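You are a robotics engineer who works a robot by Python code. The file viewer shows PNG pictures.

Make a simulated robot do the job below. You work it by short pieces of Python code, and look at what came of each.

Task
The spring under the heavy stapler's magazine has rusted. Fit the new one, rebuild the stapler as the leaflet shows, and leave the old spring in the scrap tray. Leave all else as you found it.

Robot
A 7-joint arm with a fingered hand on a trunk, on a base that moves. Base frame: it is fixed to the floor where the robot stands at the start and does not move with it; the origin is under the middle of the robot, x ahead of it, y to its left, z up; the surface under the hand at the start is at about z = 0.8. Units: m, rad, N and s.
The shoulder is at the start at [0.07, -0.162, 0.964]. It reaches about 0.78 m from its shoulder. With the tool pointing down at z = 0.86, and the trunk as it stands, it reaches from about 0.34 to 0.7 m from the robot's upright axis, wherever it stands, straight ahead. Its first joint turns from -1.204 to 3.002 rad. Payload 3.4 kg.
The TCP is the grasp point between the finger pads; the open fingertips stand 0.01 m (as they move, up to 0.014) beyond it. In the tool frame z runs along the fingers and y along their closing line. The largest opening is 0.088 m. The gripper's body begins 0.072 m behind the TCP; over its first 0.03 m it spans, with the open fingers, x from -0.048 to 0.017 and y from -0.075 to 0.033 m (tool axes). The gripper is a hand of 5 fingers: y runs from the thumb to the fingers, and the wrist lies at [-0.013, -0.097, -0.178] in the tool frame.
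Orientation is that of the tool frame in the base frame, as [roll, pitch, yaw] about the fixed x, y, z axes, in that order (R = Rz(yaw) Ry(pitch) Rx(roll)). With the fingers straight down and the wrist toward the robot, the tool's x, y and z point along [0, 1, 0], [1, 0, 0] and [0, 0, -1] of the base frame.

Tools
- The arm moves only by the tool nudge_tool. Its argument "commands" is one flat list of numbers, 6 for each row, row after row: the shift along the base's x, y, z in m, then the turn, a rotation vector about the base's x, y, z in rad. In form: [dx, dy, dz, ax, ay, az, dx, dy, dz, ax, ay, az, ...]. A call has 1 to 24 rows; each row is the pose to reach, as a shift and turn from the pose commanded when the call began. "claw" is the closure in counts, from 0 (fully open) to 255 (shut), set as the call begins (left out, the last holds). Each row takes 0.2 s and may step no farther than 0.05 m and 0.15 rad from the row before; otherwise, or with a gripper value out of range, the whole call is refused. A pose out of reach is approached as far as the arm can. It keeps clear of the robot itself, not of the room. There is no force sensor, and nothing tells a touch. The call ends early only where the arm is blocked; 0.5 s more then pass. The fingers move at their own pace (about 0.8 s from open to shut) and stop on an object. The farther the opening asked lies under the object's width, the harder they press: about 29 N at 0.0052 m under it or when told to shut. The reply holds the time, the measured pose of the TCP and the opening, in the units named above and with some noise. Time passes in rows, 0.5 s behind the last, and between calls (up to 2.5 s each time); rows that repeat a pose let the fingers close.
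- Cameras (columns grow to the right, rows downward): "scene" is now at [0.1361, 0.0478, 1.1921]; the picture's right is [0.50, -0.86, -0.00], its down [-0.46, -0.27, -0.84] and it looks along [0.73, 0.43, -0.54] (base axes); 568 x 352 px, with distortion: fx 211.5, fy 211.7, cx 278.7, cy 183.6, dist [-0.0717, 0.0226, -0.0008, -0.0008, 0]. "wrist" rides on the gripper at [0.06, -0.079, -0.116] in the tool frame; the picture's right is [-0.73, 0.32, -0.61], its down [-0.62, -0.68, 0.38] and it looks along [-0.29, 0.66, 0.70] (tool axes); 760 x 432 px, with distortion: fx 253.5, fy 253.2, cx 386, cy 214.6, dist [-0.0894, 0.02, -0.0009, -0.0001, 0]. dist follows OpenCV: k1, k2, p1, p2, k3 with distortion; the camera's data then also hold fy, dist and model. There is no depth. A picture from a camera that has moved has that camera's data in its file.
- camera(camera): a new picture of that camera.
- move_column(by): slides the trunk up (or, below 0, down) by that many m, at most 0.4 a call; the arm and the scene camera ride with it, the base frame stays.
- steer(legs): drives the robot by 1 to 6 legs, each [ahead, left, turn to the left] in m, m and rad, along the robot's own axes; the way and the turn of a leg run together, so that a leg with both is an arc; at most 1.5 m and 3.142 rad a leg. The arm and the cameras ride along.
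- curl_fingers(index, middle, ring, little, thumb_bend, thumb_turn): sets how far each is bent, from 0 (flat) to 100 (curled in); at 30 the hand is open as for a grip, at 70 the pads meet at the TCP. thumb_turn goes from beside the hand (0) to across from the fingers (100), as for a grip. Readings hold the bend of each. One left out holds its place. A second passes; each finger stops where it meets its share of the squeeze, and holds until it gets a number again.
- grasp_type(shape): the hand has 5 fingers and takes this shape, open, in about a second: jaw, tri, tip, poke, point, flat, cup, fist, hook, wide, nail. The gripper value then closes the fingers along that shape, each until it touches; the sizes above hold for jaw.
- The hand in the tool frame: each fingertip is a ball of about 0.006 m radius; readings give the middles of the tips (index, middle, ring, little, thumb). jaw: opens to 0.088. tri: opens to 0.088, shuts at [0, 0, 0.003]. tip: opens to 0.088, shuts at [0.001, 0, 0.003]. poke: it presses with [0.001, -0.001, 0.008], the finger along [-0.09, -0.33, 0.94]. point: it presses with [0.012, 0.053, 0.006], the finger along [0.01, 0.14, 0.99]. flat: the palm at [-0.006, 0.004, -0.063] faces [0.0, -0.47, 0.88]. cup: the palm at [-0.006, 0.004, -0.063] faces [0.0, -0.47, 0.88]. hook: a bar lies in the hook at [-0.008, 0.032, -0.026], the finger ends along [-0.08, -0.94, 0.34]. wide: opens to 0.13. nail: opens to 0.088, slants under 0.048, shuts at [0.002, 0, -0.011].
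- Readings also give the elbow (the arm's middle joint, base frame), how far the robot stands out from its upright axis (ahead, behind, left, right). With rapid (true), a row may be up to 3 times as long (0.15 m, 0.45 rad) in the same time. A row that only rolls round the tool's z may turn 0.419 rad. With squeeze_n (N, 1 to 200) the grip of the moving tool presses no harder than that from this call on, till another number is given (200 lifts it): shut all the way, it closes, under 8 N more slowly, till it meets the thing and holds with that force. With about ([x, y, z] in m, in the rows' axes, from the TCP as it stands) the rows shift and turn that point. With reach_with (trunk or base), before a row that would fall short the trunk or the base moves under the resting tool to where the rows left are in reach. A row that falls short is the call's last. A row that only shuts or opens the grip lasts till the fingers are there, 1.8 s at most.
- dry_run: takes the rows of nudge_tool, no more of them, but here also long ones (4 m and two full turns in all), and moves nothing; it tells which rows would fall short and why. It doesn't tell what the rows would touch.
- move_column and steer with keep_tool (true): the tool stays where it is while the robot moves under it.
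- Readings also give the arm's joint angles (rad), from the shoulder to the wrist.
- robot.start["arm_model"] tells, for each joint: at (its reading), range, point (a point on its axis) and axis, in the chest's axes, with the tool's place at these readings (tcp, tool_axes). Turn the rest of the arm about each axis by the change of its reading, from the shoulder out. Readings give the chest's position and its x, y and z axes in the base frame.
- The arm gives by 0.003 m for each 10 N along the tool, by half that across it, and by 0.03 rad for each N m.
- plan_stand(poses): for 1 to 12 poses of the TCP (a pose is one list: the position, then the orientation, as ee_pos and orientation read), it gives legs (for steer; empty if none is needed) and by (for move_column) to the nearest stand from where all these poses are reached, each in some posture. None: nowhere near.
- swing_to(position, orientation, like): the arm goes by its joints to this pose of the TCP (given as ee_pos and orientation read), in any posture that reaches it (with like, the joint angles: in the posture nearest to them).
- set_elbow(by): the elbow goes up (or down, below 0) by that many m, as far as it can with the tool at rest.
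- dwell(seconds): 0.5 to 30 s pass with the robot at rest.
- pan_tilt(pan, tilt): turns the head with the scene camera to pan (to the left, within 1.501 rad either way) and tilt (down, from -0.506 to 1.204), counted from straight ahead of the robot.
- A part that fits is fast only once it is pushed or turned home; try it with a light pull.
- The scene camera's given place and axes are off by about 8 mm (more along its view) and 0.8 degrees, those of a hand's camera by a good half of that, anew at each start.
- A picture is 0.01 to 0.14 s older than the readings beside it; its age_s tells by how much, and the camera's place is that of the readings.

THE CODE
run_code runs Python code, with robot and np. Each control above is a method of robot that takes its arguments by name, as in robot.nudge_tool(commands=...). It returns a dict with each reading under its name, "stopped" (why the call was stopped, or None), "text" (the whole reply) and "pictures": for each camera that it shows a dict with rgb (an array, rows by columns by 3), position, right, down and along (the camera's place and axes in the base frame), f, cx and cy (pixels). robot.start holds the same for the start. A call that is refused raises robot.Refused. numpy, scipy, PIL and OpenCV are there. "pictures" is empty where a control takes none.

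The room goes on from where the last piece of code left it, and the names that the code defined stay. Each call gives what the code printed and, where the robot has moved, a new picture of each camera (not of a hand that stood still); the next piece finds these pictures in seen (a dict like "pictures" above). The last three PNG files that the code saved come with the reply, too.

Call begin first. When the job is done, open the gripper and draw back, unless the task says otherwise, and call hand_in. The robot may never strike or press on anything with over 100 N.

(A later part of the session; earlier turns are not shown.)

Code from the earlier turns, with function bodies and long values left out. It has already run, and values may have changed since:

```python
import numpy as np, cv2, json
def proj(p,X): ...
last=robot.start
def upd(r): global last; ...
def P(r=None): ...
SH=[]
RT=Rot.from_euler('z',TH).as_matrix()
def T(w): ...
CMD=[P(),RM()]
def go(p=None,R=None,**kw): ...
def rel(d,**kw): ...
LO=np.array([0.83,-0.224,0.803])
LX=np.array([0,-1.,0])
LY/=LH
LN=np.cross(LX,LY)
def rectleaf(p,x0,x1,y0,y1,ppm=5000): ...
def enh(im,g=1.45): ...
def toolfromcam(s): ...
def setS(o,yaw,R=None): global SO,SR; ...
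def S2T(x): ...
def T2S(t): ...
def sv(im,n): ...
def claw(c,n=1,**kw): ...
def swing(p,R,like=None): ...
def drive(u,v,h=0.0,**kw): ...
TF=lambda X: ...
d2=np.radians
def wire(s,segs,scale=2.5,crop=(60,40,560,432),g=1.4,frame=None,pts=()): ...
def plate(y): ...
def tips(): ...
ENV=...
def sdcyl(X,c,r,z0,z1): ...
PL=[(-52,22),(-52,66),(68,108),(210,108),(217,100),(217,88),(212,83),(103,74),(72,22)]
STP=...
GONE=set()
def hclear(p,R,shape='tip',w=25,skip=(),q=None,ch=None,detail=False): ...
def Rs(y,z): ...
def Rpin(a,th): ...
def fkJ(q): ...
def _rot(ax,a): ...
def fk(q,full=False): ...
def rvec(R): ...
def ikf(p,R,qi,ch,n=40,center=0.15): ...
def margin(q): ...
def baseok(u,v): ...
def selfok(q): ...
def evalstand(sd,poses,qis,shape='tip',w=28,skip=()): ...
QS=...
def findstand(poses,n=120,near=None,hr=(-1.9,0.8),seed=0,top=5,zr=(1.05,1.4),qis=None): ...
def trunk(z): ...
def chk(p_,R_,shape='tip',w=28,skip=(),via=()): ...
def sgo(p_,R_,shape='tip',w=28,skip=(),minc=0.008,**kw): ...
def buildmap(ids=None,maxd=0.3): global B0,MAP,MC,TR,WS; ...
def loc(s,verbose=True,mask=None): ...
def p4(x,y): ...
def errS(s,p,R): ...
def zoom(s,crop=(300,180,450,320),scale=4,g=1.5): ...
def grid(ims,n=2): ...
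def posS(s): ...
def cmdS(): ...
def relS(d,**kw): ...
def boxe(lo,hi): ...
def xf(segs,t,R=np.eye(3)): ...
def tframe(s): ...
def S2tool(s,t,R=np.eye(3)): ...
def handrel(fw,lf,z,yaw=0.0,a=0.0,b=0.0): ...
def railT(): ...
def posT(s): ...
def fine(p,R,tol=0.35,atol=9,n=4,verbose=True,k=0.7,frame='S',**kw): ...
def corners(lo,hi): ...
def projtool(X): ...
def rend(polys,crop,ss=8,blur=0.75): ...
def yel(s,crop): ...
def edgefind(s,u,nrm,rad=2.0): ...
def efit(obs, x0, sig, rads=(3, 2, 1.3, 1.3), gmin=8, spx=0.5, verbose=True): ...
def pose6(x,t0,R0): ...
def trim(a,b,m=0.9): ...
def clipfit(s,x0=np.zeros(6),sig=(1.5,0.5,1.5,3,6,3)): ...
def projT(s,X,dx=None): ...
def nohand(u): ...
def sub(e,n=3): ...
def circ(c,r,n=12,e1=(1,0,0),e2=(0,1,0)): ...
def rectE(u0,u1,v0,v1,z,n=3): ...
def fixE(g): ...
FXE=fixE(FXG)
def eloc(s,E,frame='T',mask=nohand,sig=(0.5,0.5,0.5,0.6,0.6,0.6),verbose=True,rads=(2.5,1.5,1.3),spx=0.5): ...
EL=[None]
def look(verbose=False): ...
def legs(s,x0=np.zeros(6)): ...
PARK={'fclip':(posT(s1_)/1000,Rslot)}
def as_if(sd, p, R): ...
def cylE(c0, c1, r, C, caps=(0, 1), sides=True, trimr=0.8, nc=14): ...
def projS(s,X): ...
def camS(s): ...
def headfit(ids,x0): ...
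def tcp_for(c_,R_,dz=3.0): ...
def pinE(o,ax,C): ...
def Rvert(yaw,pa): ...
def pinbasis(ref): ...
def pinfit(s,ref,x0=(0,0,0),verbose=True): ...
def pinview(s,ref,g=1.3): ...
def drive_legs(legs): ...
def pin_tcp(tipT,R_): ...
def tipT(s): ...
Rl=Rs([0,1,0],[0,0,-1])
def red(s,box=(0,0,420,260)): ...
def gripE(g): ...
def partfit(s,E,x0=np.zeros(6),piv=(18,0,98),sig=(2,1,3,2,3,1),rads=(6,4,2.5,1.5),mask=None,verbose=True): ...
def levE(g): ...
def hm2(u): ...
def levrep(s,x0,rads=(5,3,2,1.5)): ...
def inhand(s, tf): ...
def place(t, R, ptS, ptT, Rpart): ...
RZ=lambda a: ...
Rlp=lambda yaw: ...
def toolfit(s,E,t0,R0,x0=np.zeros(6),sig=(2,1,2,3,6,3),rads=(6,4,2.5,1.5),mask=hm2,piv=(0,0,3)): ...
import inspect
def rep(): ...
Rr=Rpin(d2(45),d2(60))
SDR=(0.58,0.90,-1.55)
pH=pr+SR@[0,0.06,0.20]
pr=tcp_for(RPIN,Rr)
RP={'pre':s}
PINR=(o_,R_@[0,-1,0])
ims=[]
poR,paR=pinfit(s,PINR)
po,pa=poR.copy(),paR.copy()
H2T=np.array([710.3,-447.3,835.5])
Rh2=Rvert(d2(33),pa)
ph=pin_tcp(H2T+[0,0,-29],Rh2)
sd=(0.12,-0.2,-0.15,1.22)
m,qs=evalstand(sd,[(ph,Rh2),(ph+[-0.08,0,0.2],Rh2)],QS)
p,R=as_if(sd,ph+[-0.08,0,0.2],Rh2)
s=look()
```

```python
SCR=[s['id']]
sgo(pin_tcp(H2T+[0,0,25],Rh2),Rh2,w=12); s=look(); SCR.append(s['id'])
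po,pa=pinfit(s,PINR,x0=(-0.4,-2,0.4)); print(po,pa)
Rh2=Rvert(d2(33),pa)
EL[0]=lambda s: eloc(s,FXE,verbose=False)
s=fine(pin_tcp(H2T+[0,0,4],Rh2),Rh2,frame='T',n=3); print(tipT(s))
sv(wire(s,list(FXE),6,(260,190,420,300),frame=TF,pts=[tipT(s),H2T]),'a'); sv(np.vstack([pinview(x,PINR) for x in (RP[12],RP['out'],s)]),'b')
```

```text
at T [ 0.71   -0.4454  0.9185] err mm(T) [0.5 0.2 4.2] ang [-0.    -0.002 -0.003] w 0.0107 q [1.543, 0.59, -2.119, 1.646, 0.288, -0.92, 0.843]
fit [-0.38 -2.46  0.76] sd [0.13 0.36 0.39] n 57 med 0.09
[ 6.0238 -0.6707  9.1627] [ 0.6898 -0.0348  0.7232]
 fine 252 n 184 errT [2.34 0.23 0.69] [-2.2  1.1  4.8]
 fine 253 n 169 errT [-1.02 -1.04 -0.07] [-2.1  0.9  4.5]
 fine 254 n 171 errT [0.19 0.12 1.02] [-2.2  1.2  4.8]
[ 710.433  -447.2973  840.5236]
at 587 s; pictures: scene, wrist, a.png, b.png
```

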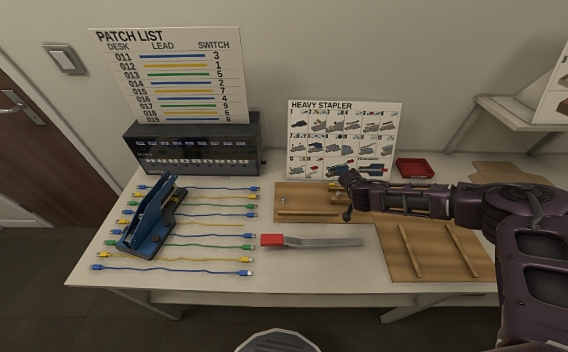

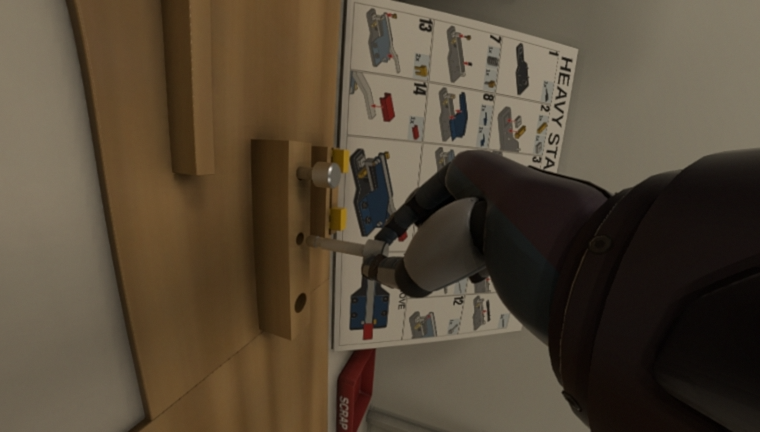

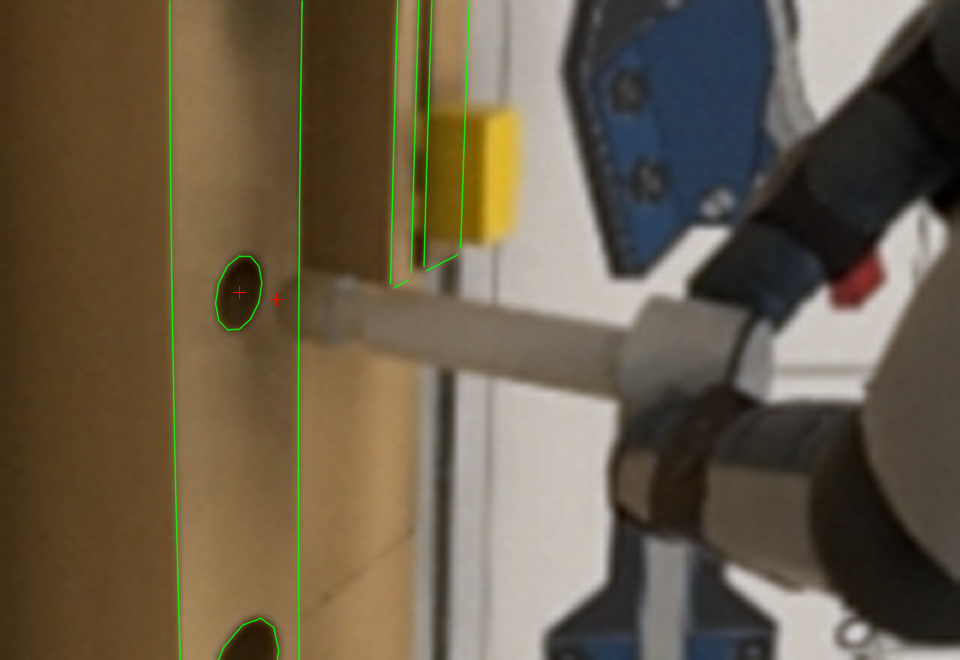

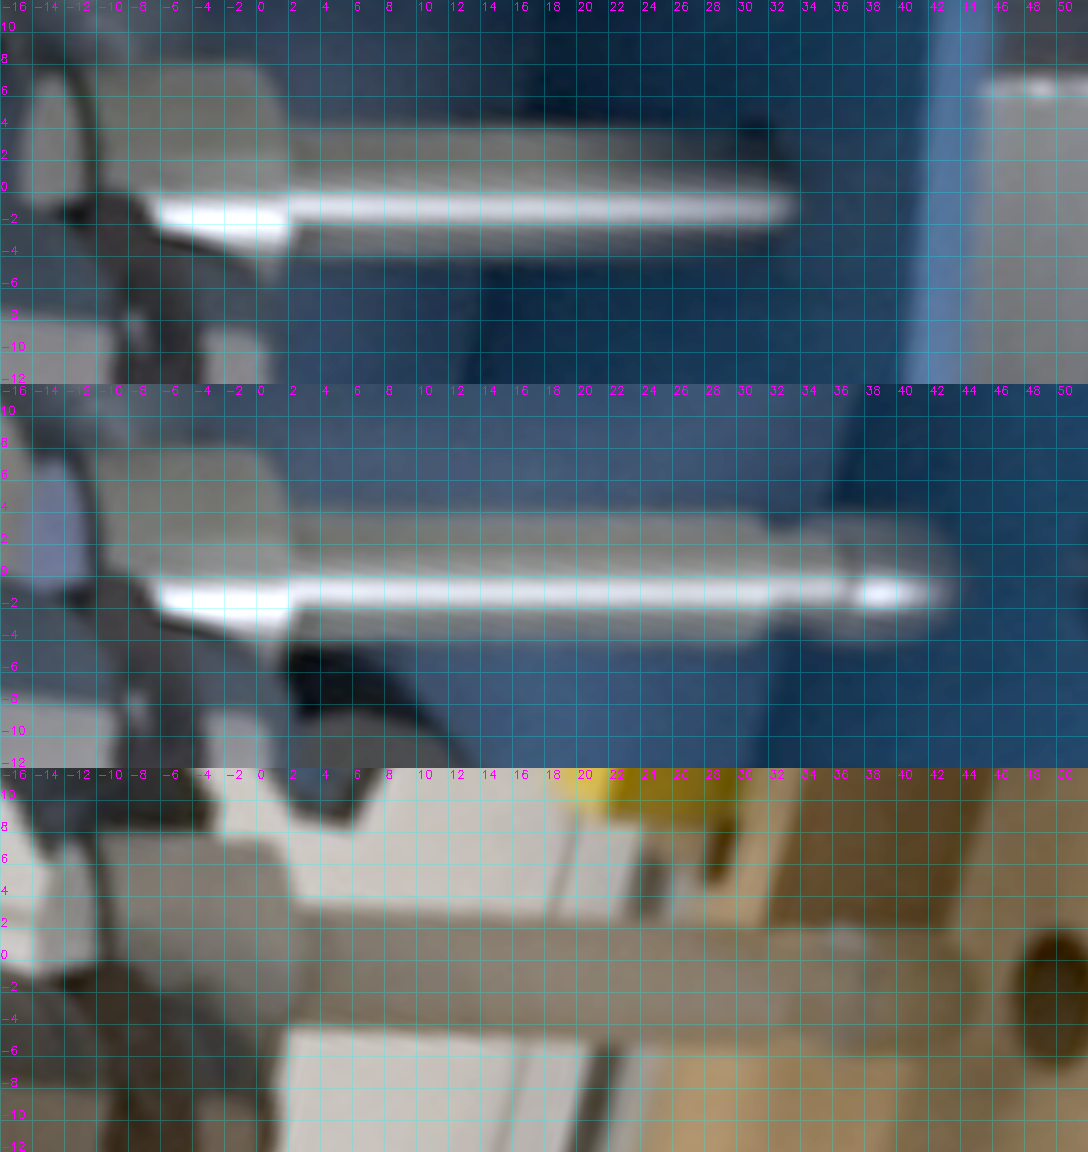

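```python
ims=[]
def prep(crop=(270,200,400,280)):
    s=look(); print('tip',tipT(s).round(1),'tcp',posT(s).round(1),'cmd',(T(CMD[0])*1000).round(1)); ims.append(zoom(s,crop,5,1.7)); return s
for dz in (4,3,3):
    rel([0,0,-dz/1000],quiet=True,hold=1,step=0.003); s=prep()
sv(grid(ims,1),'a')
```

```text
tip [ 709.9 -447.4  835.9] tcp [ 709.2 -445.4  891. ] cmd [ 709.5 -445.5  890.6]
tip [ 709.7 -447.4  833.1] tcp [ 708.9 -445.5  888.2] cmd [ 709.5 -445.5  887.6]
tip [ 709.7 -447.4  830.3] tcp [ 708.9 -445.4  885.4] cmd [ 709.5 -445.5  884.6]
at 588 s; pictures: scene, wrist, a.png
```

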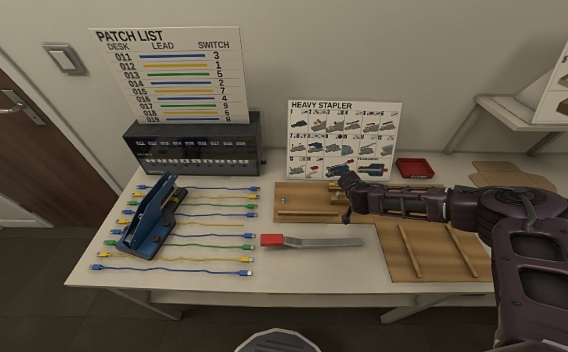

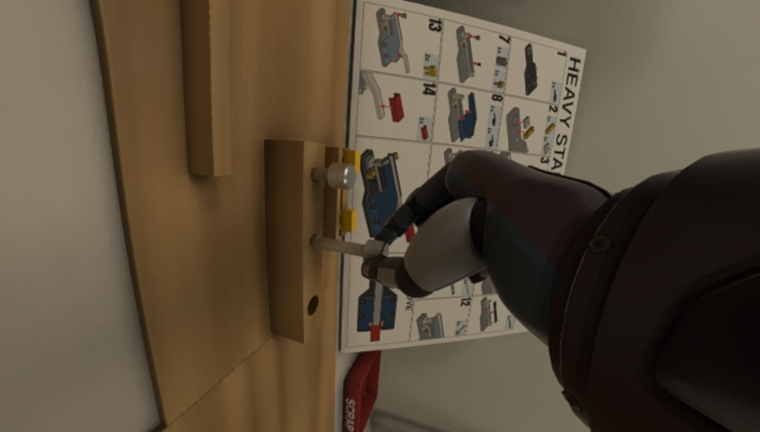

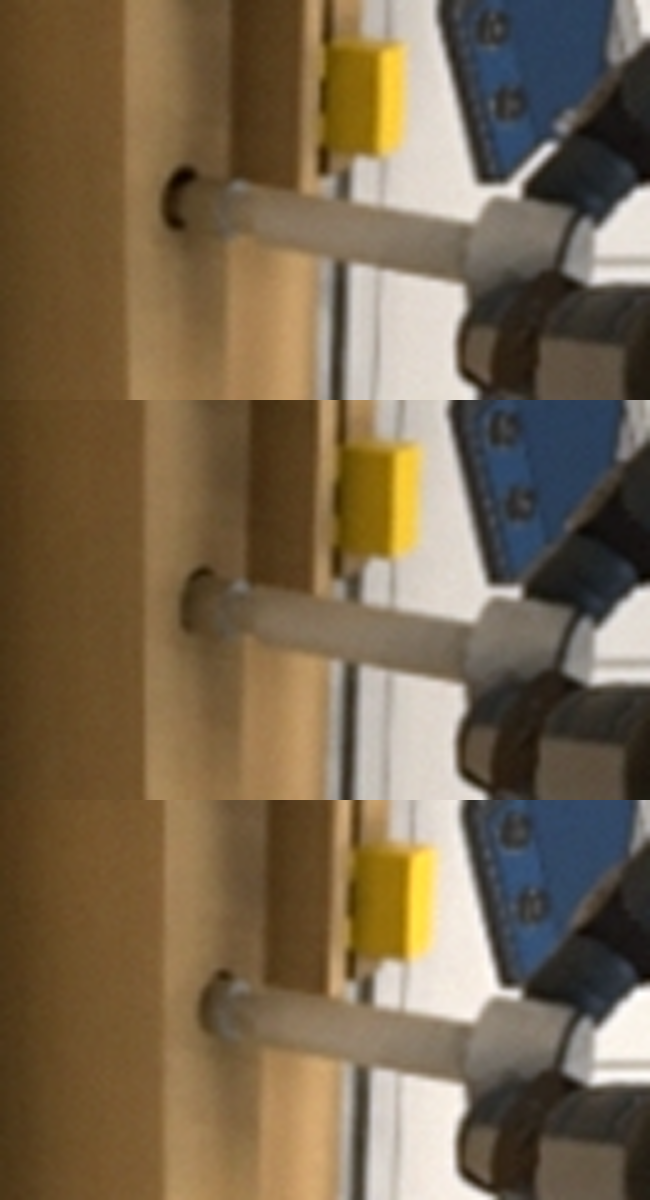

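```python
ims=[]
rel([0,0,-0.012],quiet=True,hold=1,step=0.004); prep()
rel([0,0,-0.0095],quiet=True,hold=1,step=0.004); s=prep()
PARK['rpin']=(T(toolfromcam(s)[0]),Rh2.copy()); RP['held']=s
claw(170,3); RP['parked']=prep()
rel(-Rh2[:,2]*0.03+[0,0,0.01],step=0.01); prep(); rel([-0.04,0,0.06])
ENV['pin2']=([0.702,-0.456,0.83],[0.719,-0.439,0.862]); EL[0]=None
s=look(); SCR.append(s['id'])
sv(grid(ims,2),'a')
```

```text
tip [ 709.7 -447.1  818.2] tcp [ 708.9 -445.2  873.3] cmd [ 709.5 -445.5  872.6]
tip [ 709.7 -446.7  808.8] tcp [ 709.  -444.8  863.9] cmd [ 709.5 -445.5  863.1]
tip [ 709.6 -446.5  808.9] tcp [ 708.9 -444.6  864. ] cmd [ 709.5 -445.5  863.1]
at T [ 0.6965 -0.428   0.895 ] err mm(T) [-1.1  0.5  0.2] ang [-0.003 -0.001  0.005] w 0.0315 q [1.454, 0.588, -2.084, 1.667, 0.192, -0.956, 0.902]
tip [ 697.8 -430.5  840.1] tcp [ 697.  -428.5  895.2] cmd [ 697.6 -428.5  894.8]
at T [ 0.6574 -0.4299  0.9548] err mm(T) [-0.2 -1.4 -0. ] ang [-0.001  0.     0.005] w 0.0315 q [1.573, 0.71, -2.072, 1.951, 0.26, -1.101, 0.852]
at 595 s; pictures: scene, wrist, a.png
```

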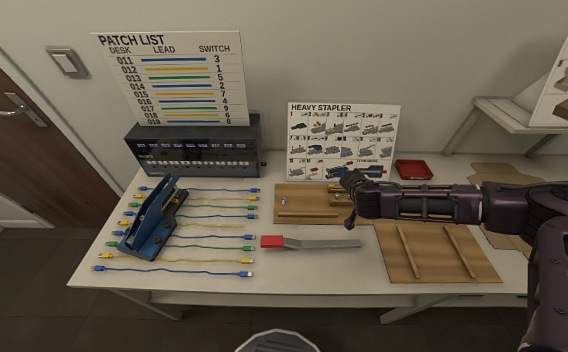

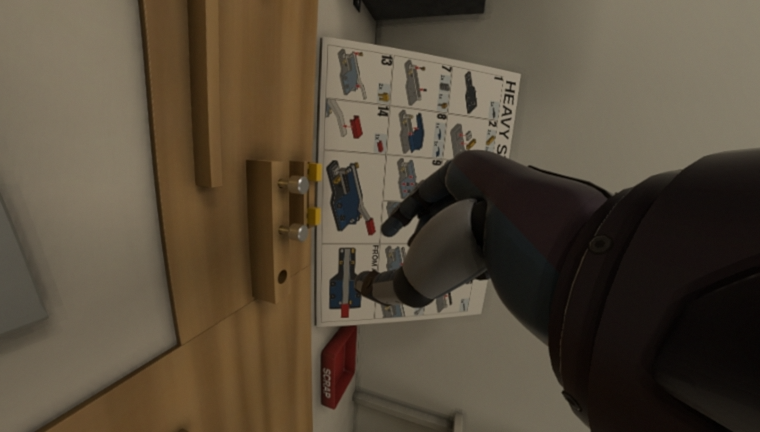

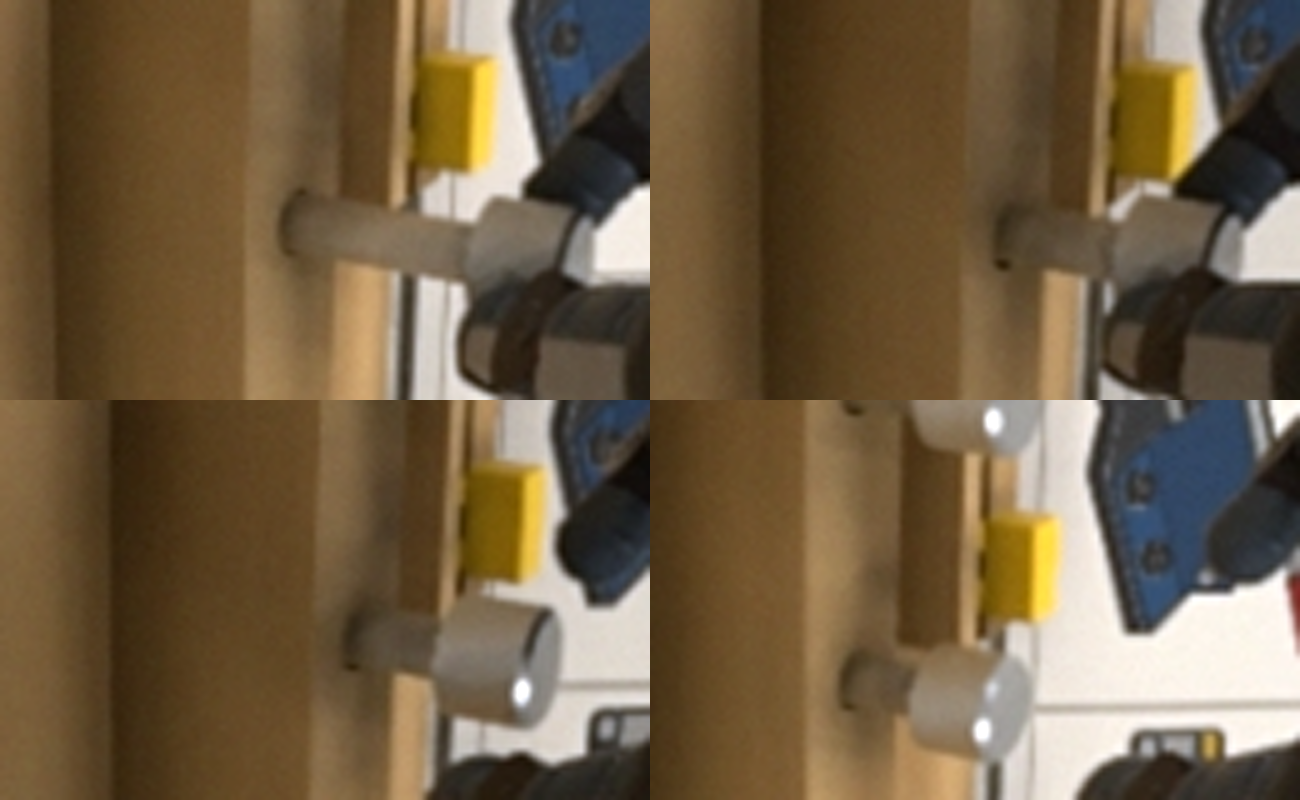

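```python
import os; print([f for f in os.listdir('.') if f.endswith('.png')])
for s in SH[:62]:
    if s['cam']=='wrist':
        C=T(s['position']); d=(C-LO)@LN
        if d<0.2 and -0.7<C[1]<-0.15: print(s['id'],C.round(3),round(d,3),T(s['along']).round(2))
```

```text
['a.png', 'c.png', 'b.png']
4 [ 0.786 -0.29   1.087] 0.186 [ 0.59 -0.51 -0.62]
5 [ 0.792 -0.329  1.059] 0.166 [ 0.59 -0.51 -0.62]
6 [ 0.793 -0.408  1.059] 0.166 [ 0.59 -0.51 -0.62]
7 [ 0.792 -0.459  1.06 ] 0.167 [ 0.59 -0.51 -0.62]
8 [ 0.791 -0.465  1.059] 0.167 [ 0.59 -0.51 -0.62]
9 [ 0.789 -0.475  1.057] 0.168 [ 0.59 -0.51 -0.62]
10 [ 0.793 -0.549  1.057] 0.164 [ 0.65 -0.54 -0.54]
11 [ 0.759 -0.589  0.999] 0.163 [ 0.74 -0.55 -0.4 ]
12 [ 0.727 -0.56   0.968] 0.174 [ 0.79 -0.51 -0.34]
13 [ 0.727 -0.432  0.969] 0.174 [ 0.79 -0.51 -0.34]
14 [ 0.728 -0.306  0.967] 0.173 [ 0.79 -0.51 -0.34]
15 [ 0.732 -0.305  0.973] 0.173 [ 0.78 -0.52 -0.35]
at 595 s; pictures: none, as the robot has not moved
```

```python
print(LO,LX,LY)
def best(x0,x1,y0,y1,ppm,ids=range(4,16)):
    out=[]
    for i in ids:
        s=SH[i]; X=LO+np.array([[x0,y0],[x1,y0],[x0,y1],[x1,y1]])@np.array([LX,LY]); u=proj(s,X@RT.T)
        if u.min()<2 or u[:,0].max()>755 or u[:,1].max()>428 or not all(nohand(x) for x in u): continue
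        a=cv2.contourArea(u[[0,1,3,2]].astype(np.float32)); out.append((a,i))
    out.sort(reverse=True); return out
full=rectleaf(SH[6],0,0.43,0,0.3,3000); sv(enh(full,1.2),'a')
for x0 in (0.07,0.14,0.21,0.28): print(x0,best(x0,x0+0.075,0.18,0.27,1))
```

```text
[ 0.83  -0.224  0.803] [ 0. -1.  0.] [0.5237 0.     0.8519]
0.07 [(26087.855426769762, 5)]
0.14 [(29350.022318321862, 6), (14023.712434390327, 5), (7398.86370745115, 15), (7141.373990256034, 14)]
0.21 [(27725.659085307852, 9), (25181.370635799554, 8), (23539.866474700597, 7), (15302.317207823944, 6)]
0.28 [(28103.46881599858, 10), (14663.49388275994, 9), (13614.377944929845, 8)]
at 595 s; pictures: a.png
```

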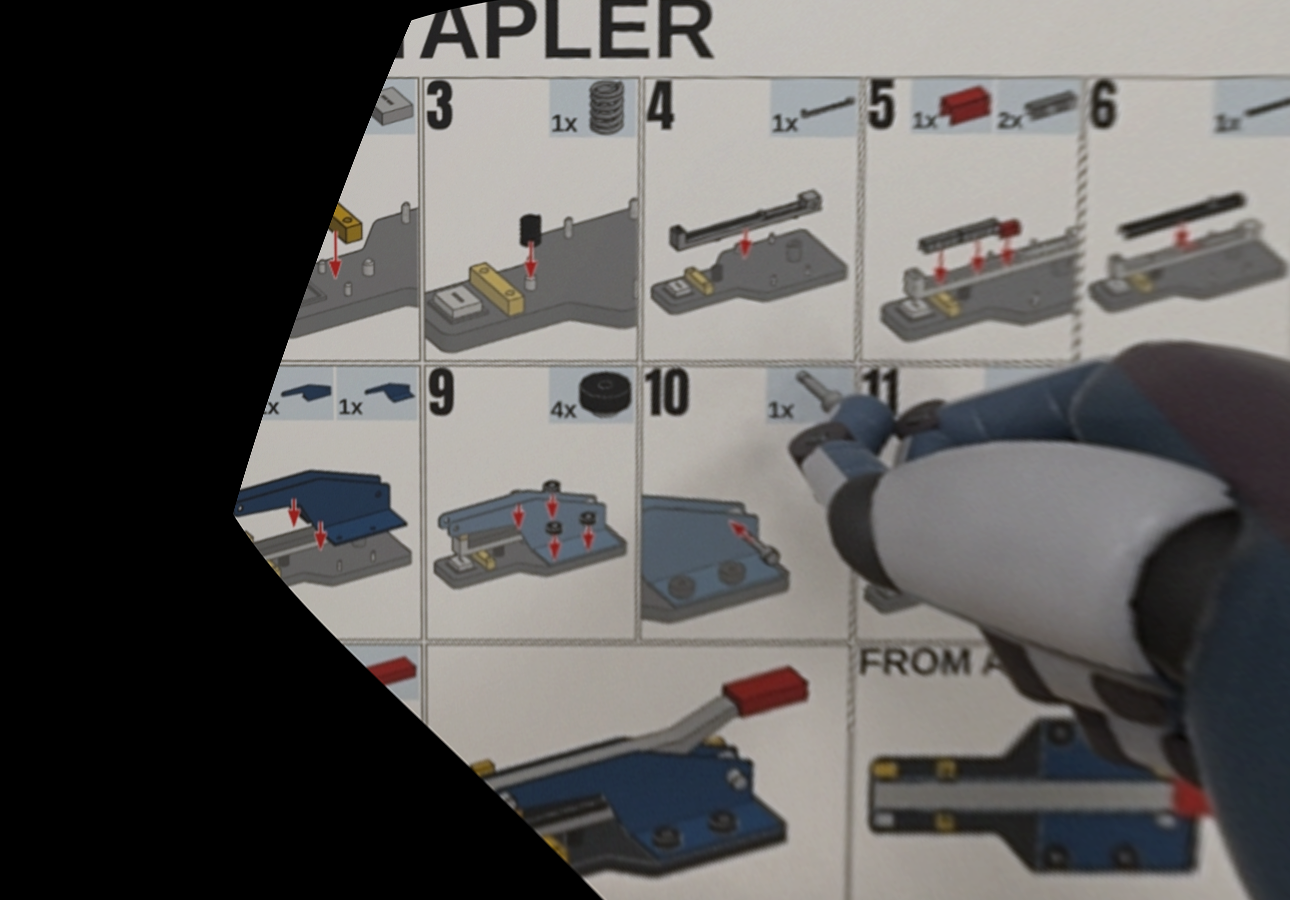

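```python
a=enh(rectleaf(SH[4],0.0,0.075,0.18,0.275,8000),1.2); b=enh(rectleaf(SH[5],0.07,0.145,0.18,0.275,8000),1.2)
c=enh(rectleaf(SH[6],0.14,0.215,0.18,0.275,8000),1.2); d=enh(rectleaf(SH[9],0.212,0.287,0.18,0.275,8000),1.2)
h=min(x.shape[0] for x in(a,b,c,d)); w=min(x.shape[1] for x in(a,b,c,d))
sv(grid([x[:h,:w] for x in(a,b,c,d)],2),'a')
```

```text
at 595 s; pictures: a.png
```

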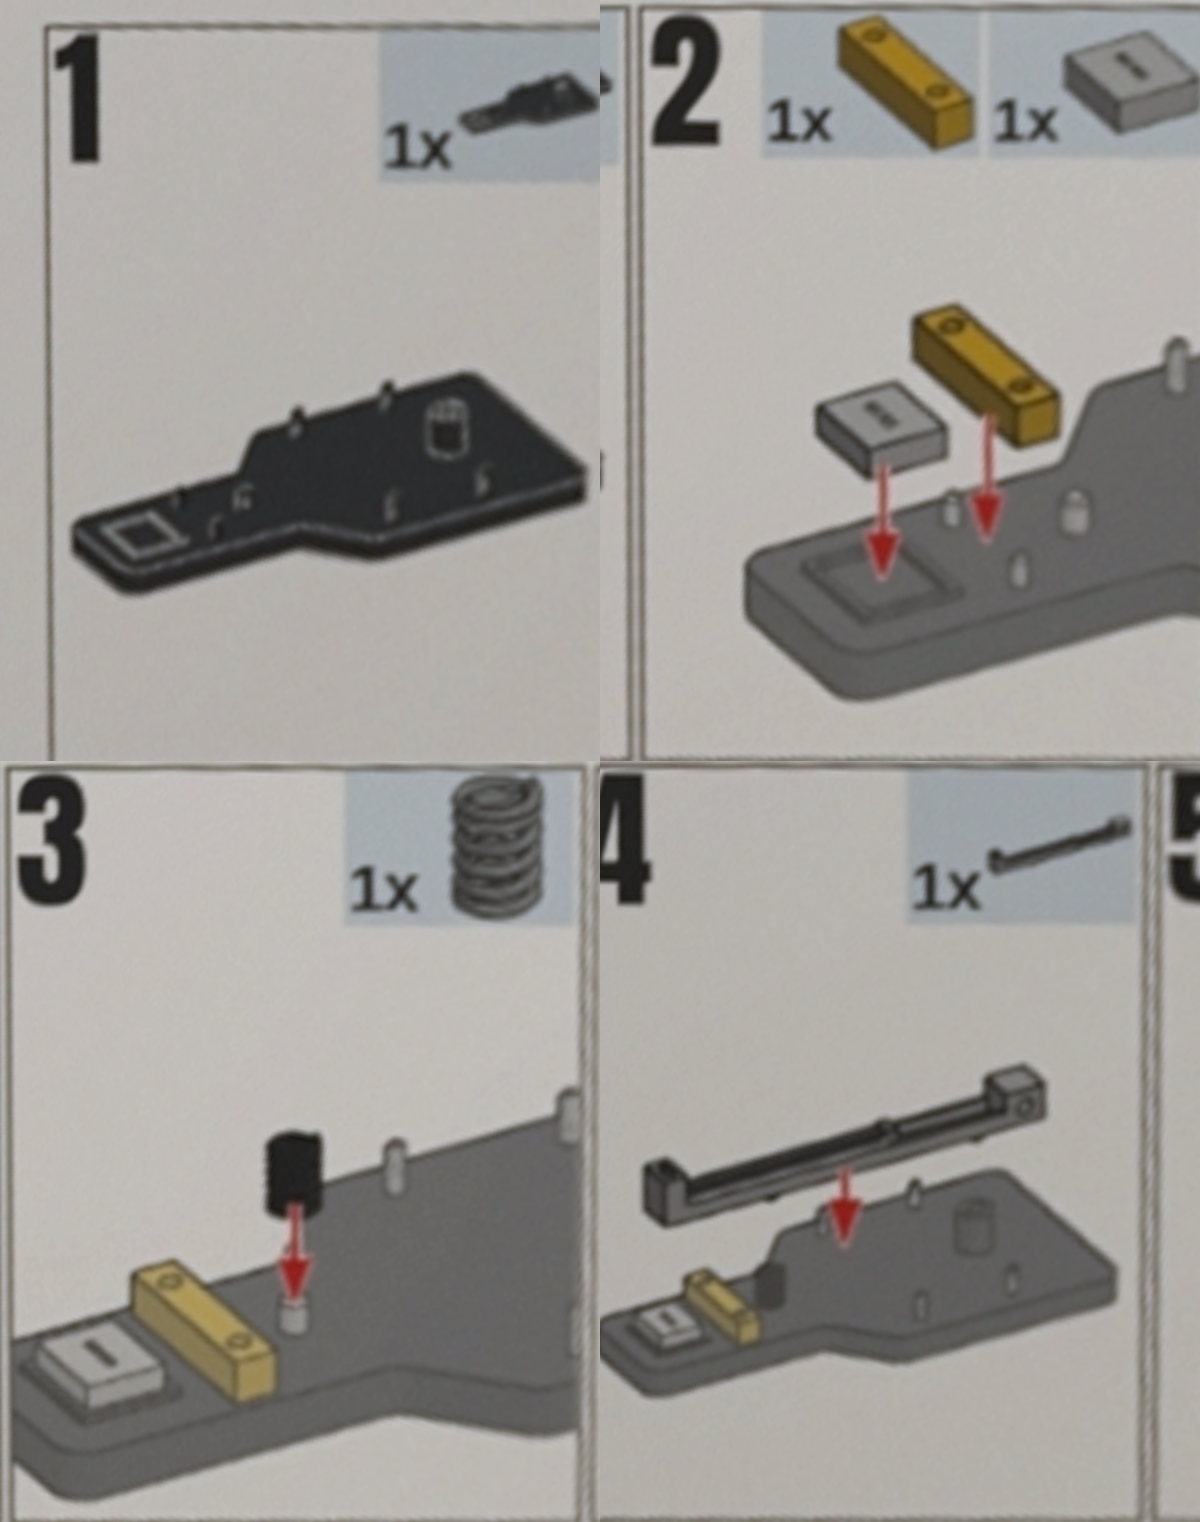

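```python
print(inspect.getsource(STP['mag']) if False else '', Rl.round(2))
for shape in ('jaw','tri'):
  for lean in (-8,-4,0,4,8):
    R=Rs([0,np.cos(d2(lean)),-np.sin(d2(lean))],[0,-np.sin(d2(lean)),-np.cos(d2(lean))])
    p=tcp_for([125,0,49],R); p2_=tcp_for([111,0,60],R)
    print(shape,lean,hclear(p,R,shape,18,skip=('mag',),detail=True),hclear(p2_,R,shape,18,skip=('mag',),detail=True))
for sd in [(0.10,0.10,0,1.22),(0.13,0.10,0,1.22),(0.13,0.15,0,1.22),(0.13,0.05,0,1.22),(0.10,0.15,0,1.22)]:
    m,qs=evalstand(sd,[(S2T([125,0,150]),Rl),(S2T([125,0,52]),Rl),(S2T([180,0,52]),Rl)],QS); print(sd,round(m,2),qs[1].round(2))
```

```text
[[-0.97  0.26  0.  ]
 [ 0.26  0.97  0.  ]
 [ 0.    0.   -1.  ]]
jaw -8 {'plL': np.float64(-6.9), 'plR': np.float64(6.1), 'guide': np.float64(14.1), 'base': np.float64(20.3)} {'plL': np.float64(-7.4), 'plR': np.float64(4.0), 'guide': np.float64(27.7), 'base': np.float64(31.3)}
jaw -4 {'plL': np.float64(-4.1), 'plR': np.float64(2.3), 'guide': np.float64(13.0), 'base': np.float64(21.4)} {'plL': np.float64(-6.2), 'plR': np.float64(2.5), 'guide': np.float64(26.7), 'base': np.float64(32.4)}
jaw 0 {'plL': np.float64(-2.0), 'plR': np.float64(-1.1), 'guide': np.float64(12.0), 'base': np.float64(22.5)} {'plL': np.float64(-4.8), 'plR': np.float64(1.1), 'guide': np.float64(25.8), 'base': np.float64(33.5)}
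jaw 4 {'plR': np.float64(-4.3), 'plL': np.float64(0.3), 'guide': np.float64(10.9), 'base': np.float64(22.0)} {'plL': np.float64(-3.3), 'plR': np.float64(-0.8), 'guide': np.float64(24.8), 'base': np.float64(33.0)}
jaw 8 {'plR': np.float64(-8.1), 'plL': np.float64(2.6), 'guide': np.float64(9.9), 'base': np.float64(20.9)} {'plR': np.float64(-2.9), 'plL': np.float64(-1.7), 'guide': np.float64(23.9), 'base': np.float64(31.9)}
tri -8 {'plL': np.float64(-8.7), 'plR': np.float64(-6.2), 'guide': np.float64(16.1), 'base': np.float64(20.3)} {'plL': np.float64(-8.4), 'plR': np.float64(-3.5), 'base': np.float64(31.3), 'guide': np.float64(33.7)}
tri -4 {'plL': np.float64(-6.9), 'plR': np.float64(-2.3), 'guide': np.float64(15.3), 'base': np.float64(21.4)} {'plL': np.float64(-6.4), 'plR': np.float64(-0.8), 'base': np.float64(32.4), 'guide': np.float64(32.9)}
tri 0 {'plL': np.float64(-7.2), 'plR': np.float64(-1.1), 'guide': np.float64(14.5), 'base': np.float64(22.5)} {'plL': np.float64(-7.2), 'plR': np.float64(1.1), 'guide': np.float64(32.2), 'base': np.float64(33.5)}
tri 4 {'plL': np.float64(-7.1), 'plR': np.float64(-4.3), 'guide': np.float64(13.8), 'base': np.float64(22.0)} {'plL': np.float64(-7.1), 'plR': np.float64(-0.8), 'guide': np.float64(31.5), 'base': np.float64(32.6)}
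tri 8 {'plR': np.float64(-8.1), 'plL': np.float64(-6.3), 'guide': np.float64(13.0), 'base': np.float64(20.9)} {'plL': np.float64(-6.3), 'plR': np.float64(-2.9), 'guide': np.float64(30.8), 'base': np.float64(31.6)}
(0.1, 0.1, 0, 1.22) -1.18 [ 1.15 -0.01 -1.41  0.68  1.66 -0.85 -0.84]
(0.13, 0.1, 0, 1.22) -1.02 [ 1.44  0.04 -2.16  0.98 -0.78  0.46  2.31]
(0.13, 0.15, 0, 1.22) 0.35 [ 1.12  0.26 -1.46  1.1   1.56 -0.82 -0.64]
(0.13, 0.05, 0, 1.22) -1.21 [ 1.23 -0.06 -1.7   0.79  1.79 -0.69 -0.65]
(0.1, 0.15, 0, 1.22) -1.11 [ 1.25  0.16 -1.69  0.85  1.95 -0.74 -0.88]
at 595 s; pictures: none, as the robot has not moved
```

```python
posesM=[(S2T([125,0,150]),Rl),(S2T([110,0,52]),Rl),(S2T([180,0,52]),Rl)]
out=findstand(posesM,n=200,hr=(-0.6,0.8),qis=QS[:2],top=8,zr=(1.0,1.35))
```

```text
[0.1  0.28 0.34 1.14] 0.45 [ 1.62  1.12 -1.69  1.55  1.98 -0.97 -0.68]
[0.14 0.16 0.66 1.25] 0.45 [ 1.47  1.32 -1.89  1.82  1.59 -0.54 -0.23]
[0.13 0.   0.4  1.21] 0.45 [ 1.51  0.5  -1.78  1.38  1.59 -0.68 -0.04]
[ 0.12  0.22 -0.02  1.2 ] 0.44 [ 1.35  0.48 -1.46  1.35  1.72 -0.96 -0.59]
[0.08 0.08 0.29 1.07] 0.44 [ 1.77  0.5  -1.72  1.23  1.97 -0.97 -0.37]
[0.14 0.16 0.35 1.22] 0.45 [ 1.51  0.91 -1.8   1.71  1.65 -0.66 -0.24]
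[0.13 0.16 0.16 1.13] 0.45 [ 1.64  0.62 -1.71  1.52  1.84 -0.86 -0.34]
[0.06 0.1  0.49 1.18] 0.45 [ 1.55  0.84 -1.72  1.31  1.89 -0.81 -0.48]
at 595 s; pictures: none, as the robot has not moved
```

```python
SDM=(0.125,0.15,0.3,1.22)
print(evalstand(SDM,posesM+[(S2T([-100,0,55]),Rl),(S2T([-150,0,55]),Rl)],QS[:2])[0],evalstand(SDM,posesM,QS[:2])[0])
p,R=handrel(0.47,-0.15,1.03,1.0); sgo(p,R)
upd(robot.grasp_type(shape='jaw')); claw(110)
drive(0.11,0.15,-0.146); drive(*SDM[:3])
upd(robot.pan_tilt(pan=-0.05,tilt=0.75))
sgo(S2T([125,0,170]),Rl,'jaw',50); s=look(); tips()
sgo(S2T([125,0,125]),Rl,'jaw',50); s=fine(S2T([125,0,125]),Rl,n=2)
sv(wire(s,plate(-14.6)+plate(14.6) if isinstance(plate(-14.6),list) else [plate(-14.6),plate(14.6)],2.5),'a')
```

```text
0.2445758382257739 0.45
at T [ 0.5634 -0.4187  1.0306] err mm(T) [-2.  -1.7  0.6] ang [0.001 0.003 0.002] w 0.0315 q [1.909, 1.03, -2.068, 1.955, 1.782, -0.684, -0.201]
base [ 0.107  0.144 -0.149] stopped None tcp [ 0.5535 -0.0749  1.0302]
base [0.127 0.151 0.308] stopped None tcp [0.6205 0.148  1.0299]
at T [0.6762 0.2078 0.9695] err mm(T) [ 0.5 -0.7 -0.5] ang [-0.001  0.003 -0.001] w 0.0496 q [1.674, 0.764, -1.997, 1.604, 1.845, -0.592, -0.323]
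w 0.0496 tips [[4.0, 30.8, 3.6], [-9.0, 30.8, 2.9], [-23.2, 30.9, -0.1], [-36.7, 32.8, -10.1], [0.4, -32.3, 1.4]]
at T [0.6761 0.208  0.9264] err mm(T) [ 0.5 -0.5  1.4] ang [-0.001  0.002 -0.003] w 0.0496 q [1.621, 0.735, -2.051, 1.564, 1.855, -0.503, -0.363]
 fine 264 n 21 errS [ 1.41 -0.97  1.62] [-1.3  3.  -3.9]
 fine 265 n 18 errS [-0.07 -0.08 -1.15] [-0.2  2.4 -3.9]
Traceback (most recent call last):
  File "code124", line 9, in <module>
    sv(wire(s,plate(-14.6)+plate(14.6) if isinstance(plate(-14.6),list) else [plate(-14.6),plate(14.6)],2.5),'a')
       ~~~~^^^^^^^^^^^^^^^^^^^^^^^^^^^^^^^^^^^^^^^^^^^^^^^^^^^^^^^^^^^^^^^^^^^^^^^^^^^^^^^^^^^^^^^^^^^^^^^^^
  File "code34", line 16, in wire
    Xw=frame(X)@RT.T; Xc=(Xw-s['position'])@camR(s); ok=(Xc[:,2]>0.01)&(np.hypot(Xc[:,0],Xc[:,1])<2.2*Xc[:,2])
       ~~~~~^^^
  File "code24", line 6, in S2T
    def S2T(x): return SO+np.array(x,float)/1000@SR.T
                          ~~~~~~~~~~~~~~~~~~~~~~^~~~~
ValueError: matmul: Input operand 1 has a mismatch in its core dimension 0, with gufunc signature (n?,k),(k,m?)->(n?,m?) (size 3 is different from 8)
at 608 s; pictures: scene, wrist
```

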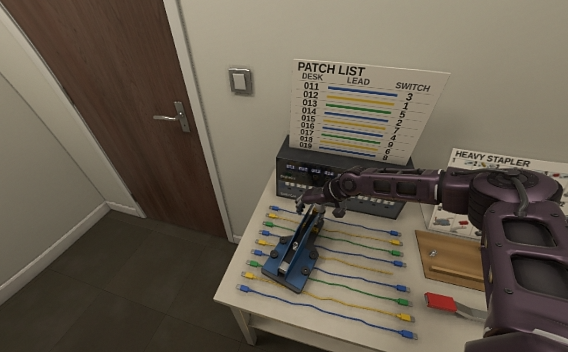

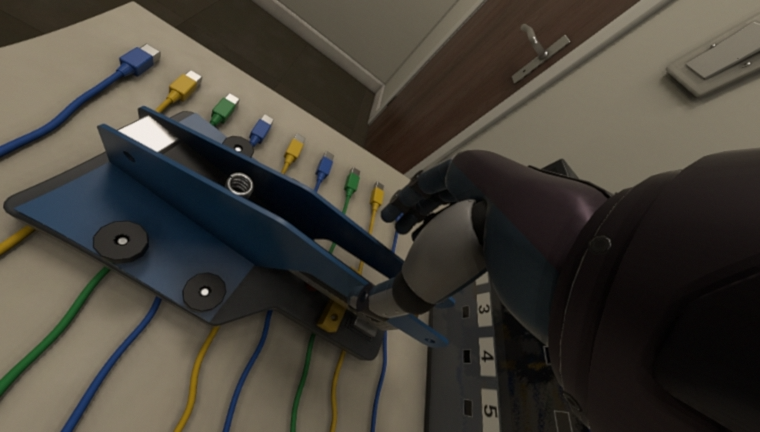

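```python
def plw(y): return [np.array([(x,y,z) for x,z in PL+PL[:1]],float)]
PW=plw(-14.6)+plw(11.6)
ims=[]
for z in (85,66,60,56,52.5):
    go(S2T([125,0,z]),Rl,step=0.01,hold=1,quiet=True); s=look(); print(s['id'],s['n'],posS(s).round(1),cmdS().round(1),T2S(T(P())).round(1)); 
    if z in (85,52.5): ims.append(wire(s,PW,1.6,(0,0,760,432)))
tips(); sv(np.vstack(ims),'a')
```

```text
266 14 [125.1  -0.1  82.3] [125.   0.  85.] [124.3   0.2  82. ]
267 6 [125.6  -0.1  62.9] [125.   0.  66.] [125.3   0.5  62.4]
268 9 [124.1   1.6  57.7] [125.   0.  60.] [123.8   2.3  57. ]
269 6 [125.5   1.5  53.8] [125.   0.  56.] [124.9   1.4  53.4]
270 6 [124.9   1.8  53. ] [125.    0.   52.5] [124.9   1.3  53.1]
w 0.0496 tips [[4.0, 30.8, 3.6], [-9.0, 30.8, 2.9], [-23.2, 30.9, -0.1], [-36.7, 32.8, -10.1], [0.4, -32.3, 1.4]]
at 612 s; pictures: scene, wrist, a.png
```

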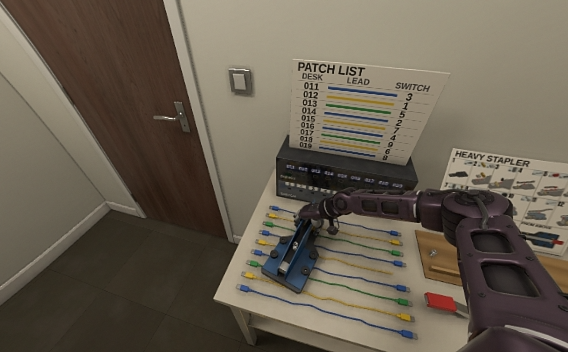

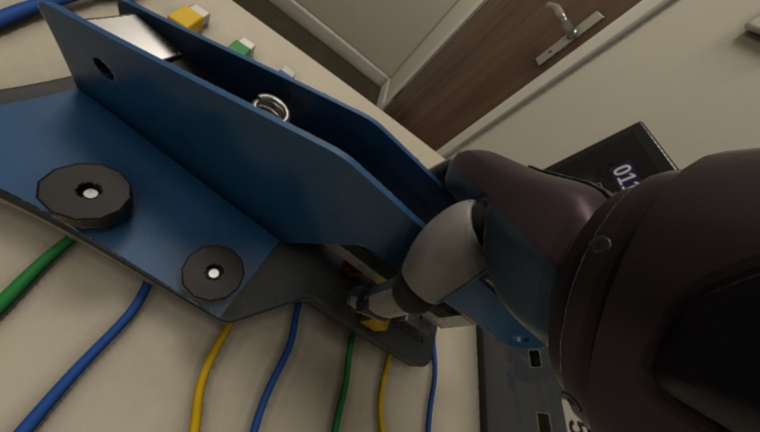

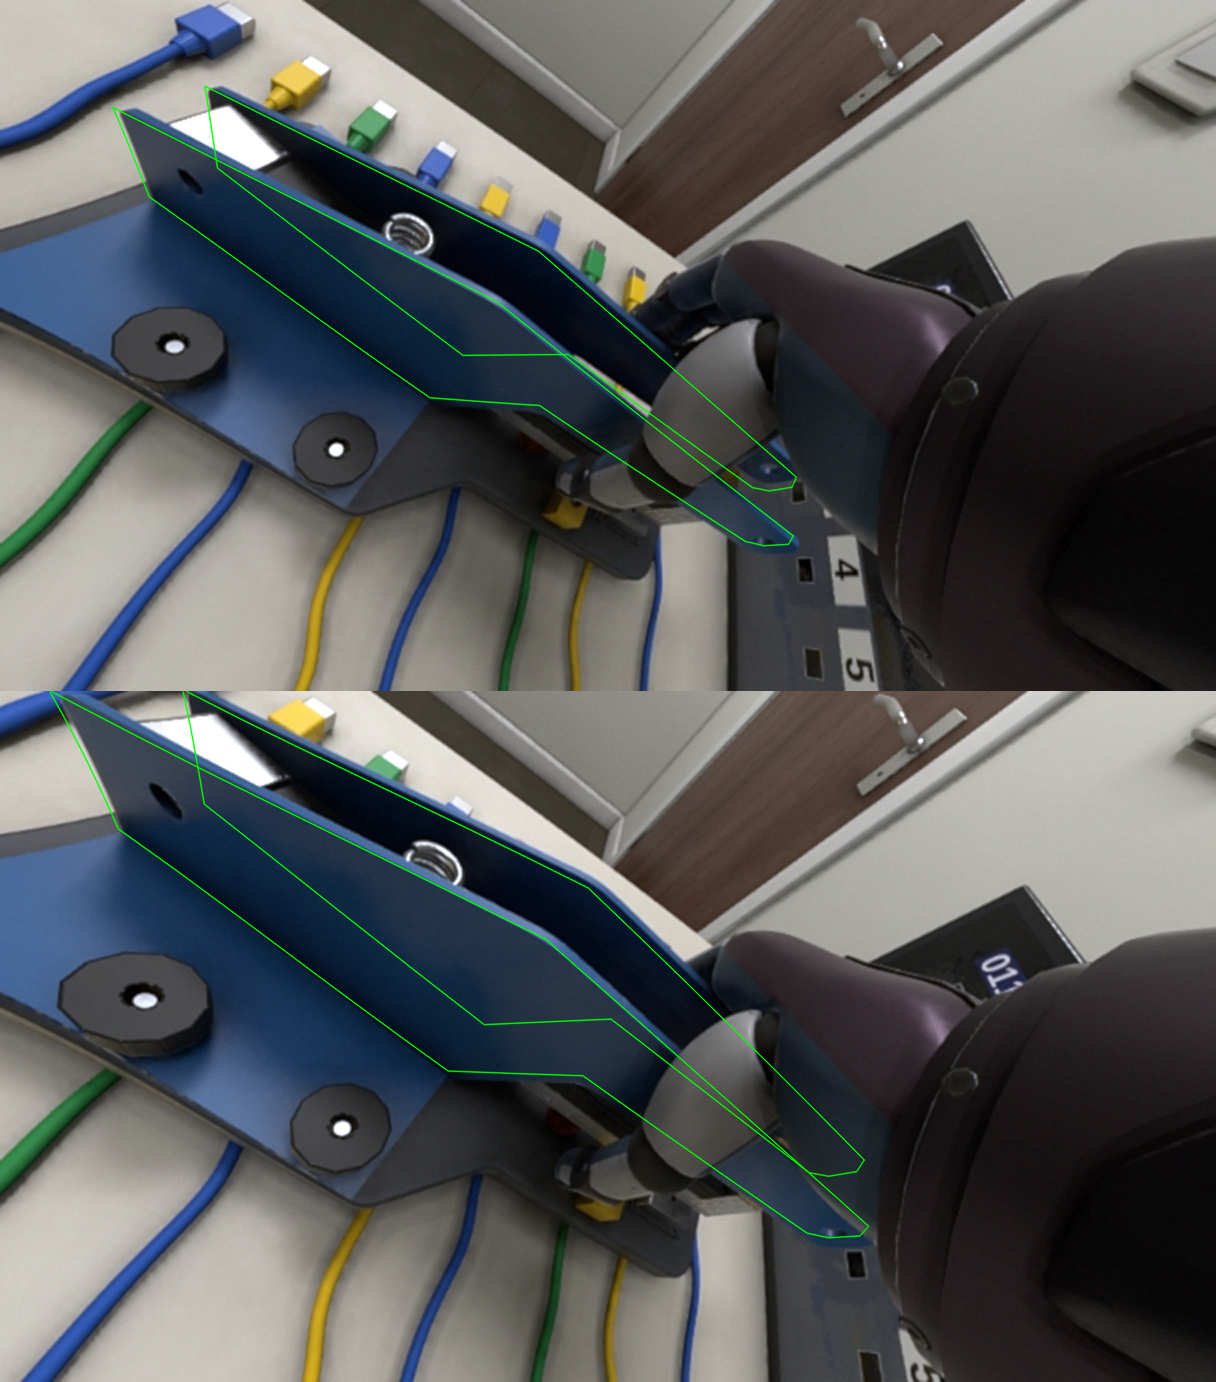

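```python
go(S2T([125,0,57]),Rl,step=0.01,hold=1,quiet=True); s=look(); print(posS(s).round(1)); MG={'pre':s}
claw(175,2,squeeze_n=20); tips(); print(last['bend'])
r=upd(robot.curl_fingers(index=75,middle=75,ring=75,little=25,thumb_bend=75)); tips(); print(last['bend'])
s=look(); MG['g0']=s; print(posS(s).round(1))
a=np.linspace(0,2*np.pi,17)
MW=[[(-43,-11,64),(-23,-11,64),(-23,11,64),(-43,11,64),(-43,-11,64)],[(33.2+7*np.cos(t),-0.3+7*np.sin(t),86.5) for t in a],[(80,-11,43),(195.5,-11,43),(195.5,-11,70.5),(181,-11,70.5)],[(90,-11,53),(181,-11,53)]]
sv(wire(s,MW,2.4,(0,0,560,400)),'a')
```

```text
[124.5   2.2  56.1]
w 0.0275 tips [[5.0, 20.6, 3.9], [-9.6, 20.9, 3.7], [-22.8, 19.8, 0.2], [-36.1, 22.6, -10.7], [0.2, -21.9, 2.0]]
[57.0, 56.0, 57.0, 58.0, 56.0, 100.0]
w 0.0159 tips [[7.4, 12.0, 1.8], [-10.4, 11.1, 0.9], [-25.2, 10.7, -2.8], [-37.2, 42.8, -15.5], [0.3, -18.4, 4.0]]
[66.0, 67.0, 68.0, 38.0, 66.0, 100.0]
[124.6   1.6  56.4]
at 615 s; pictures: scene, wrist, a.png
```

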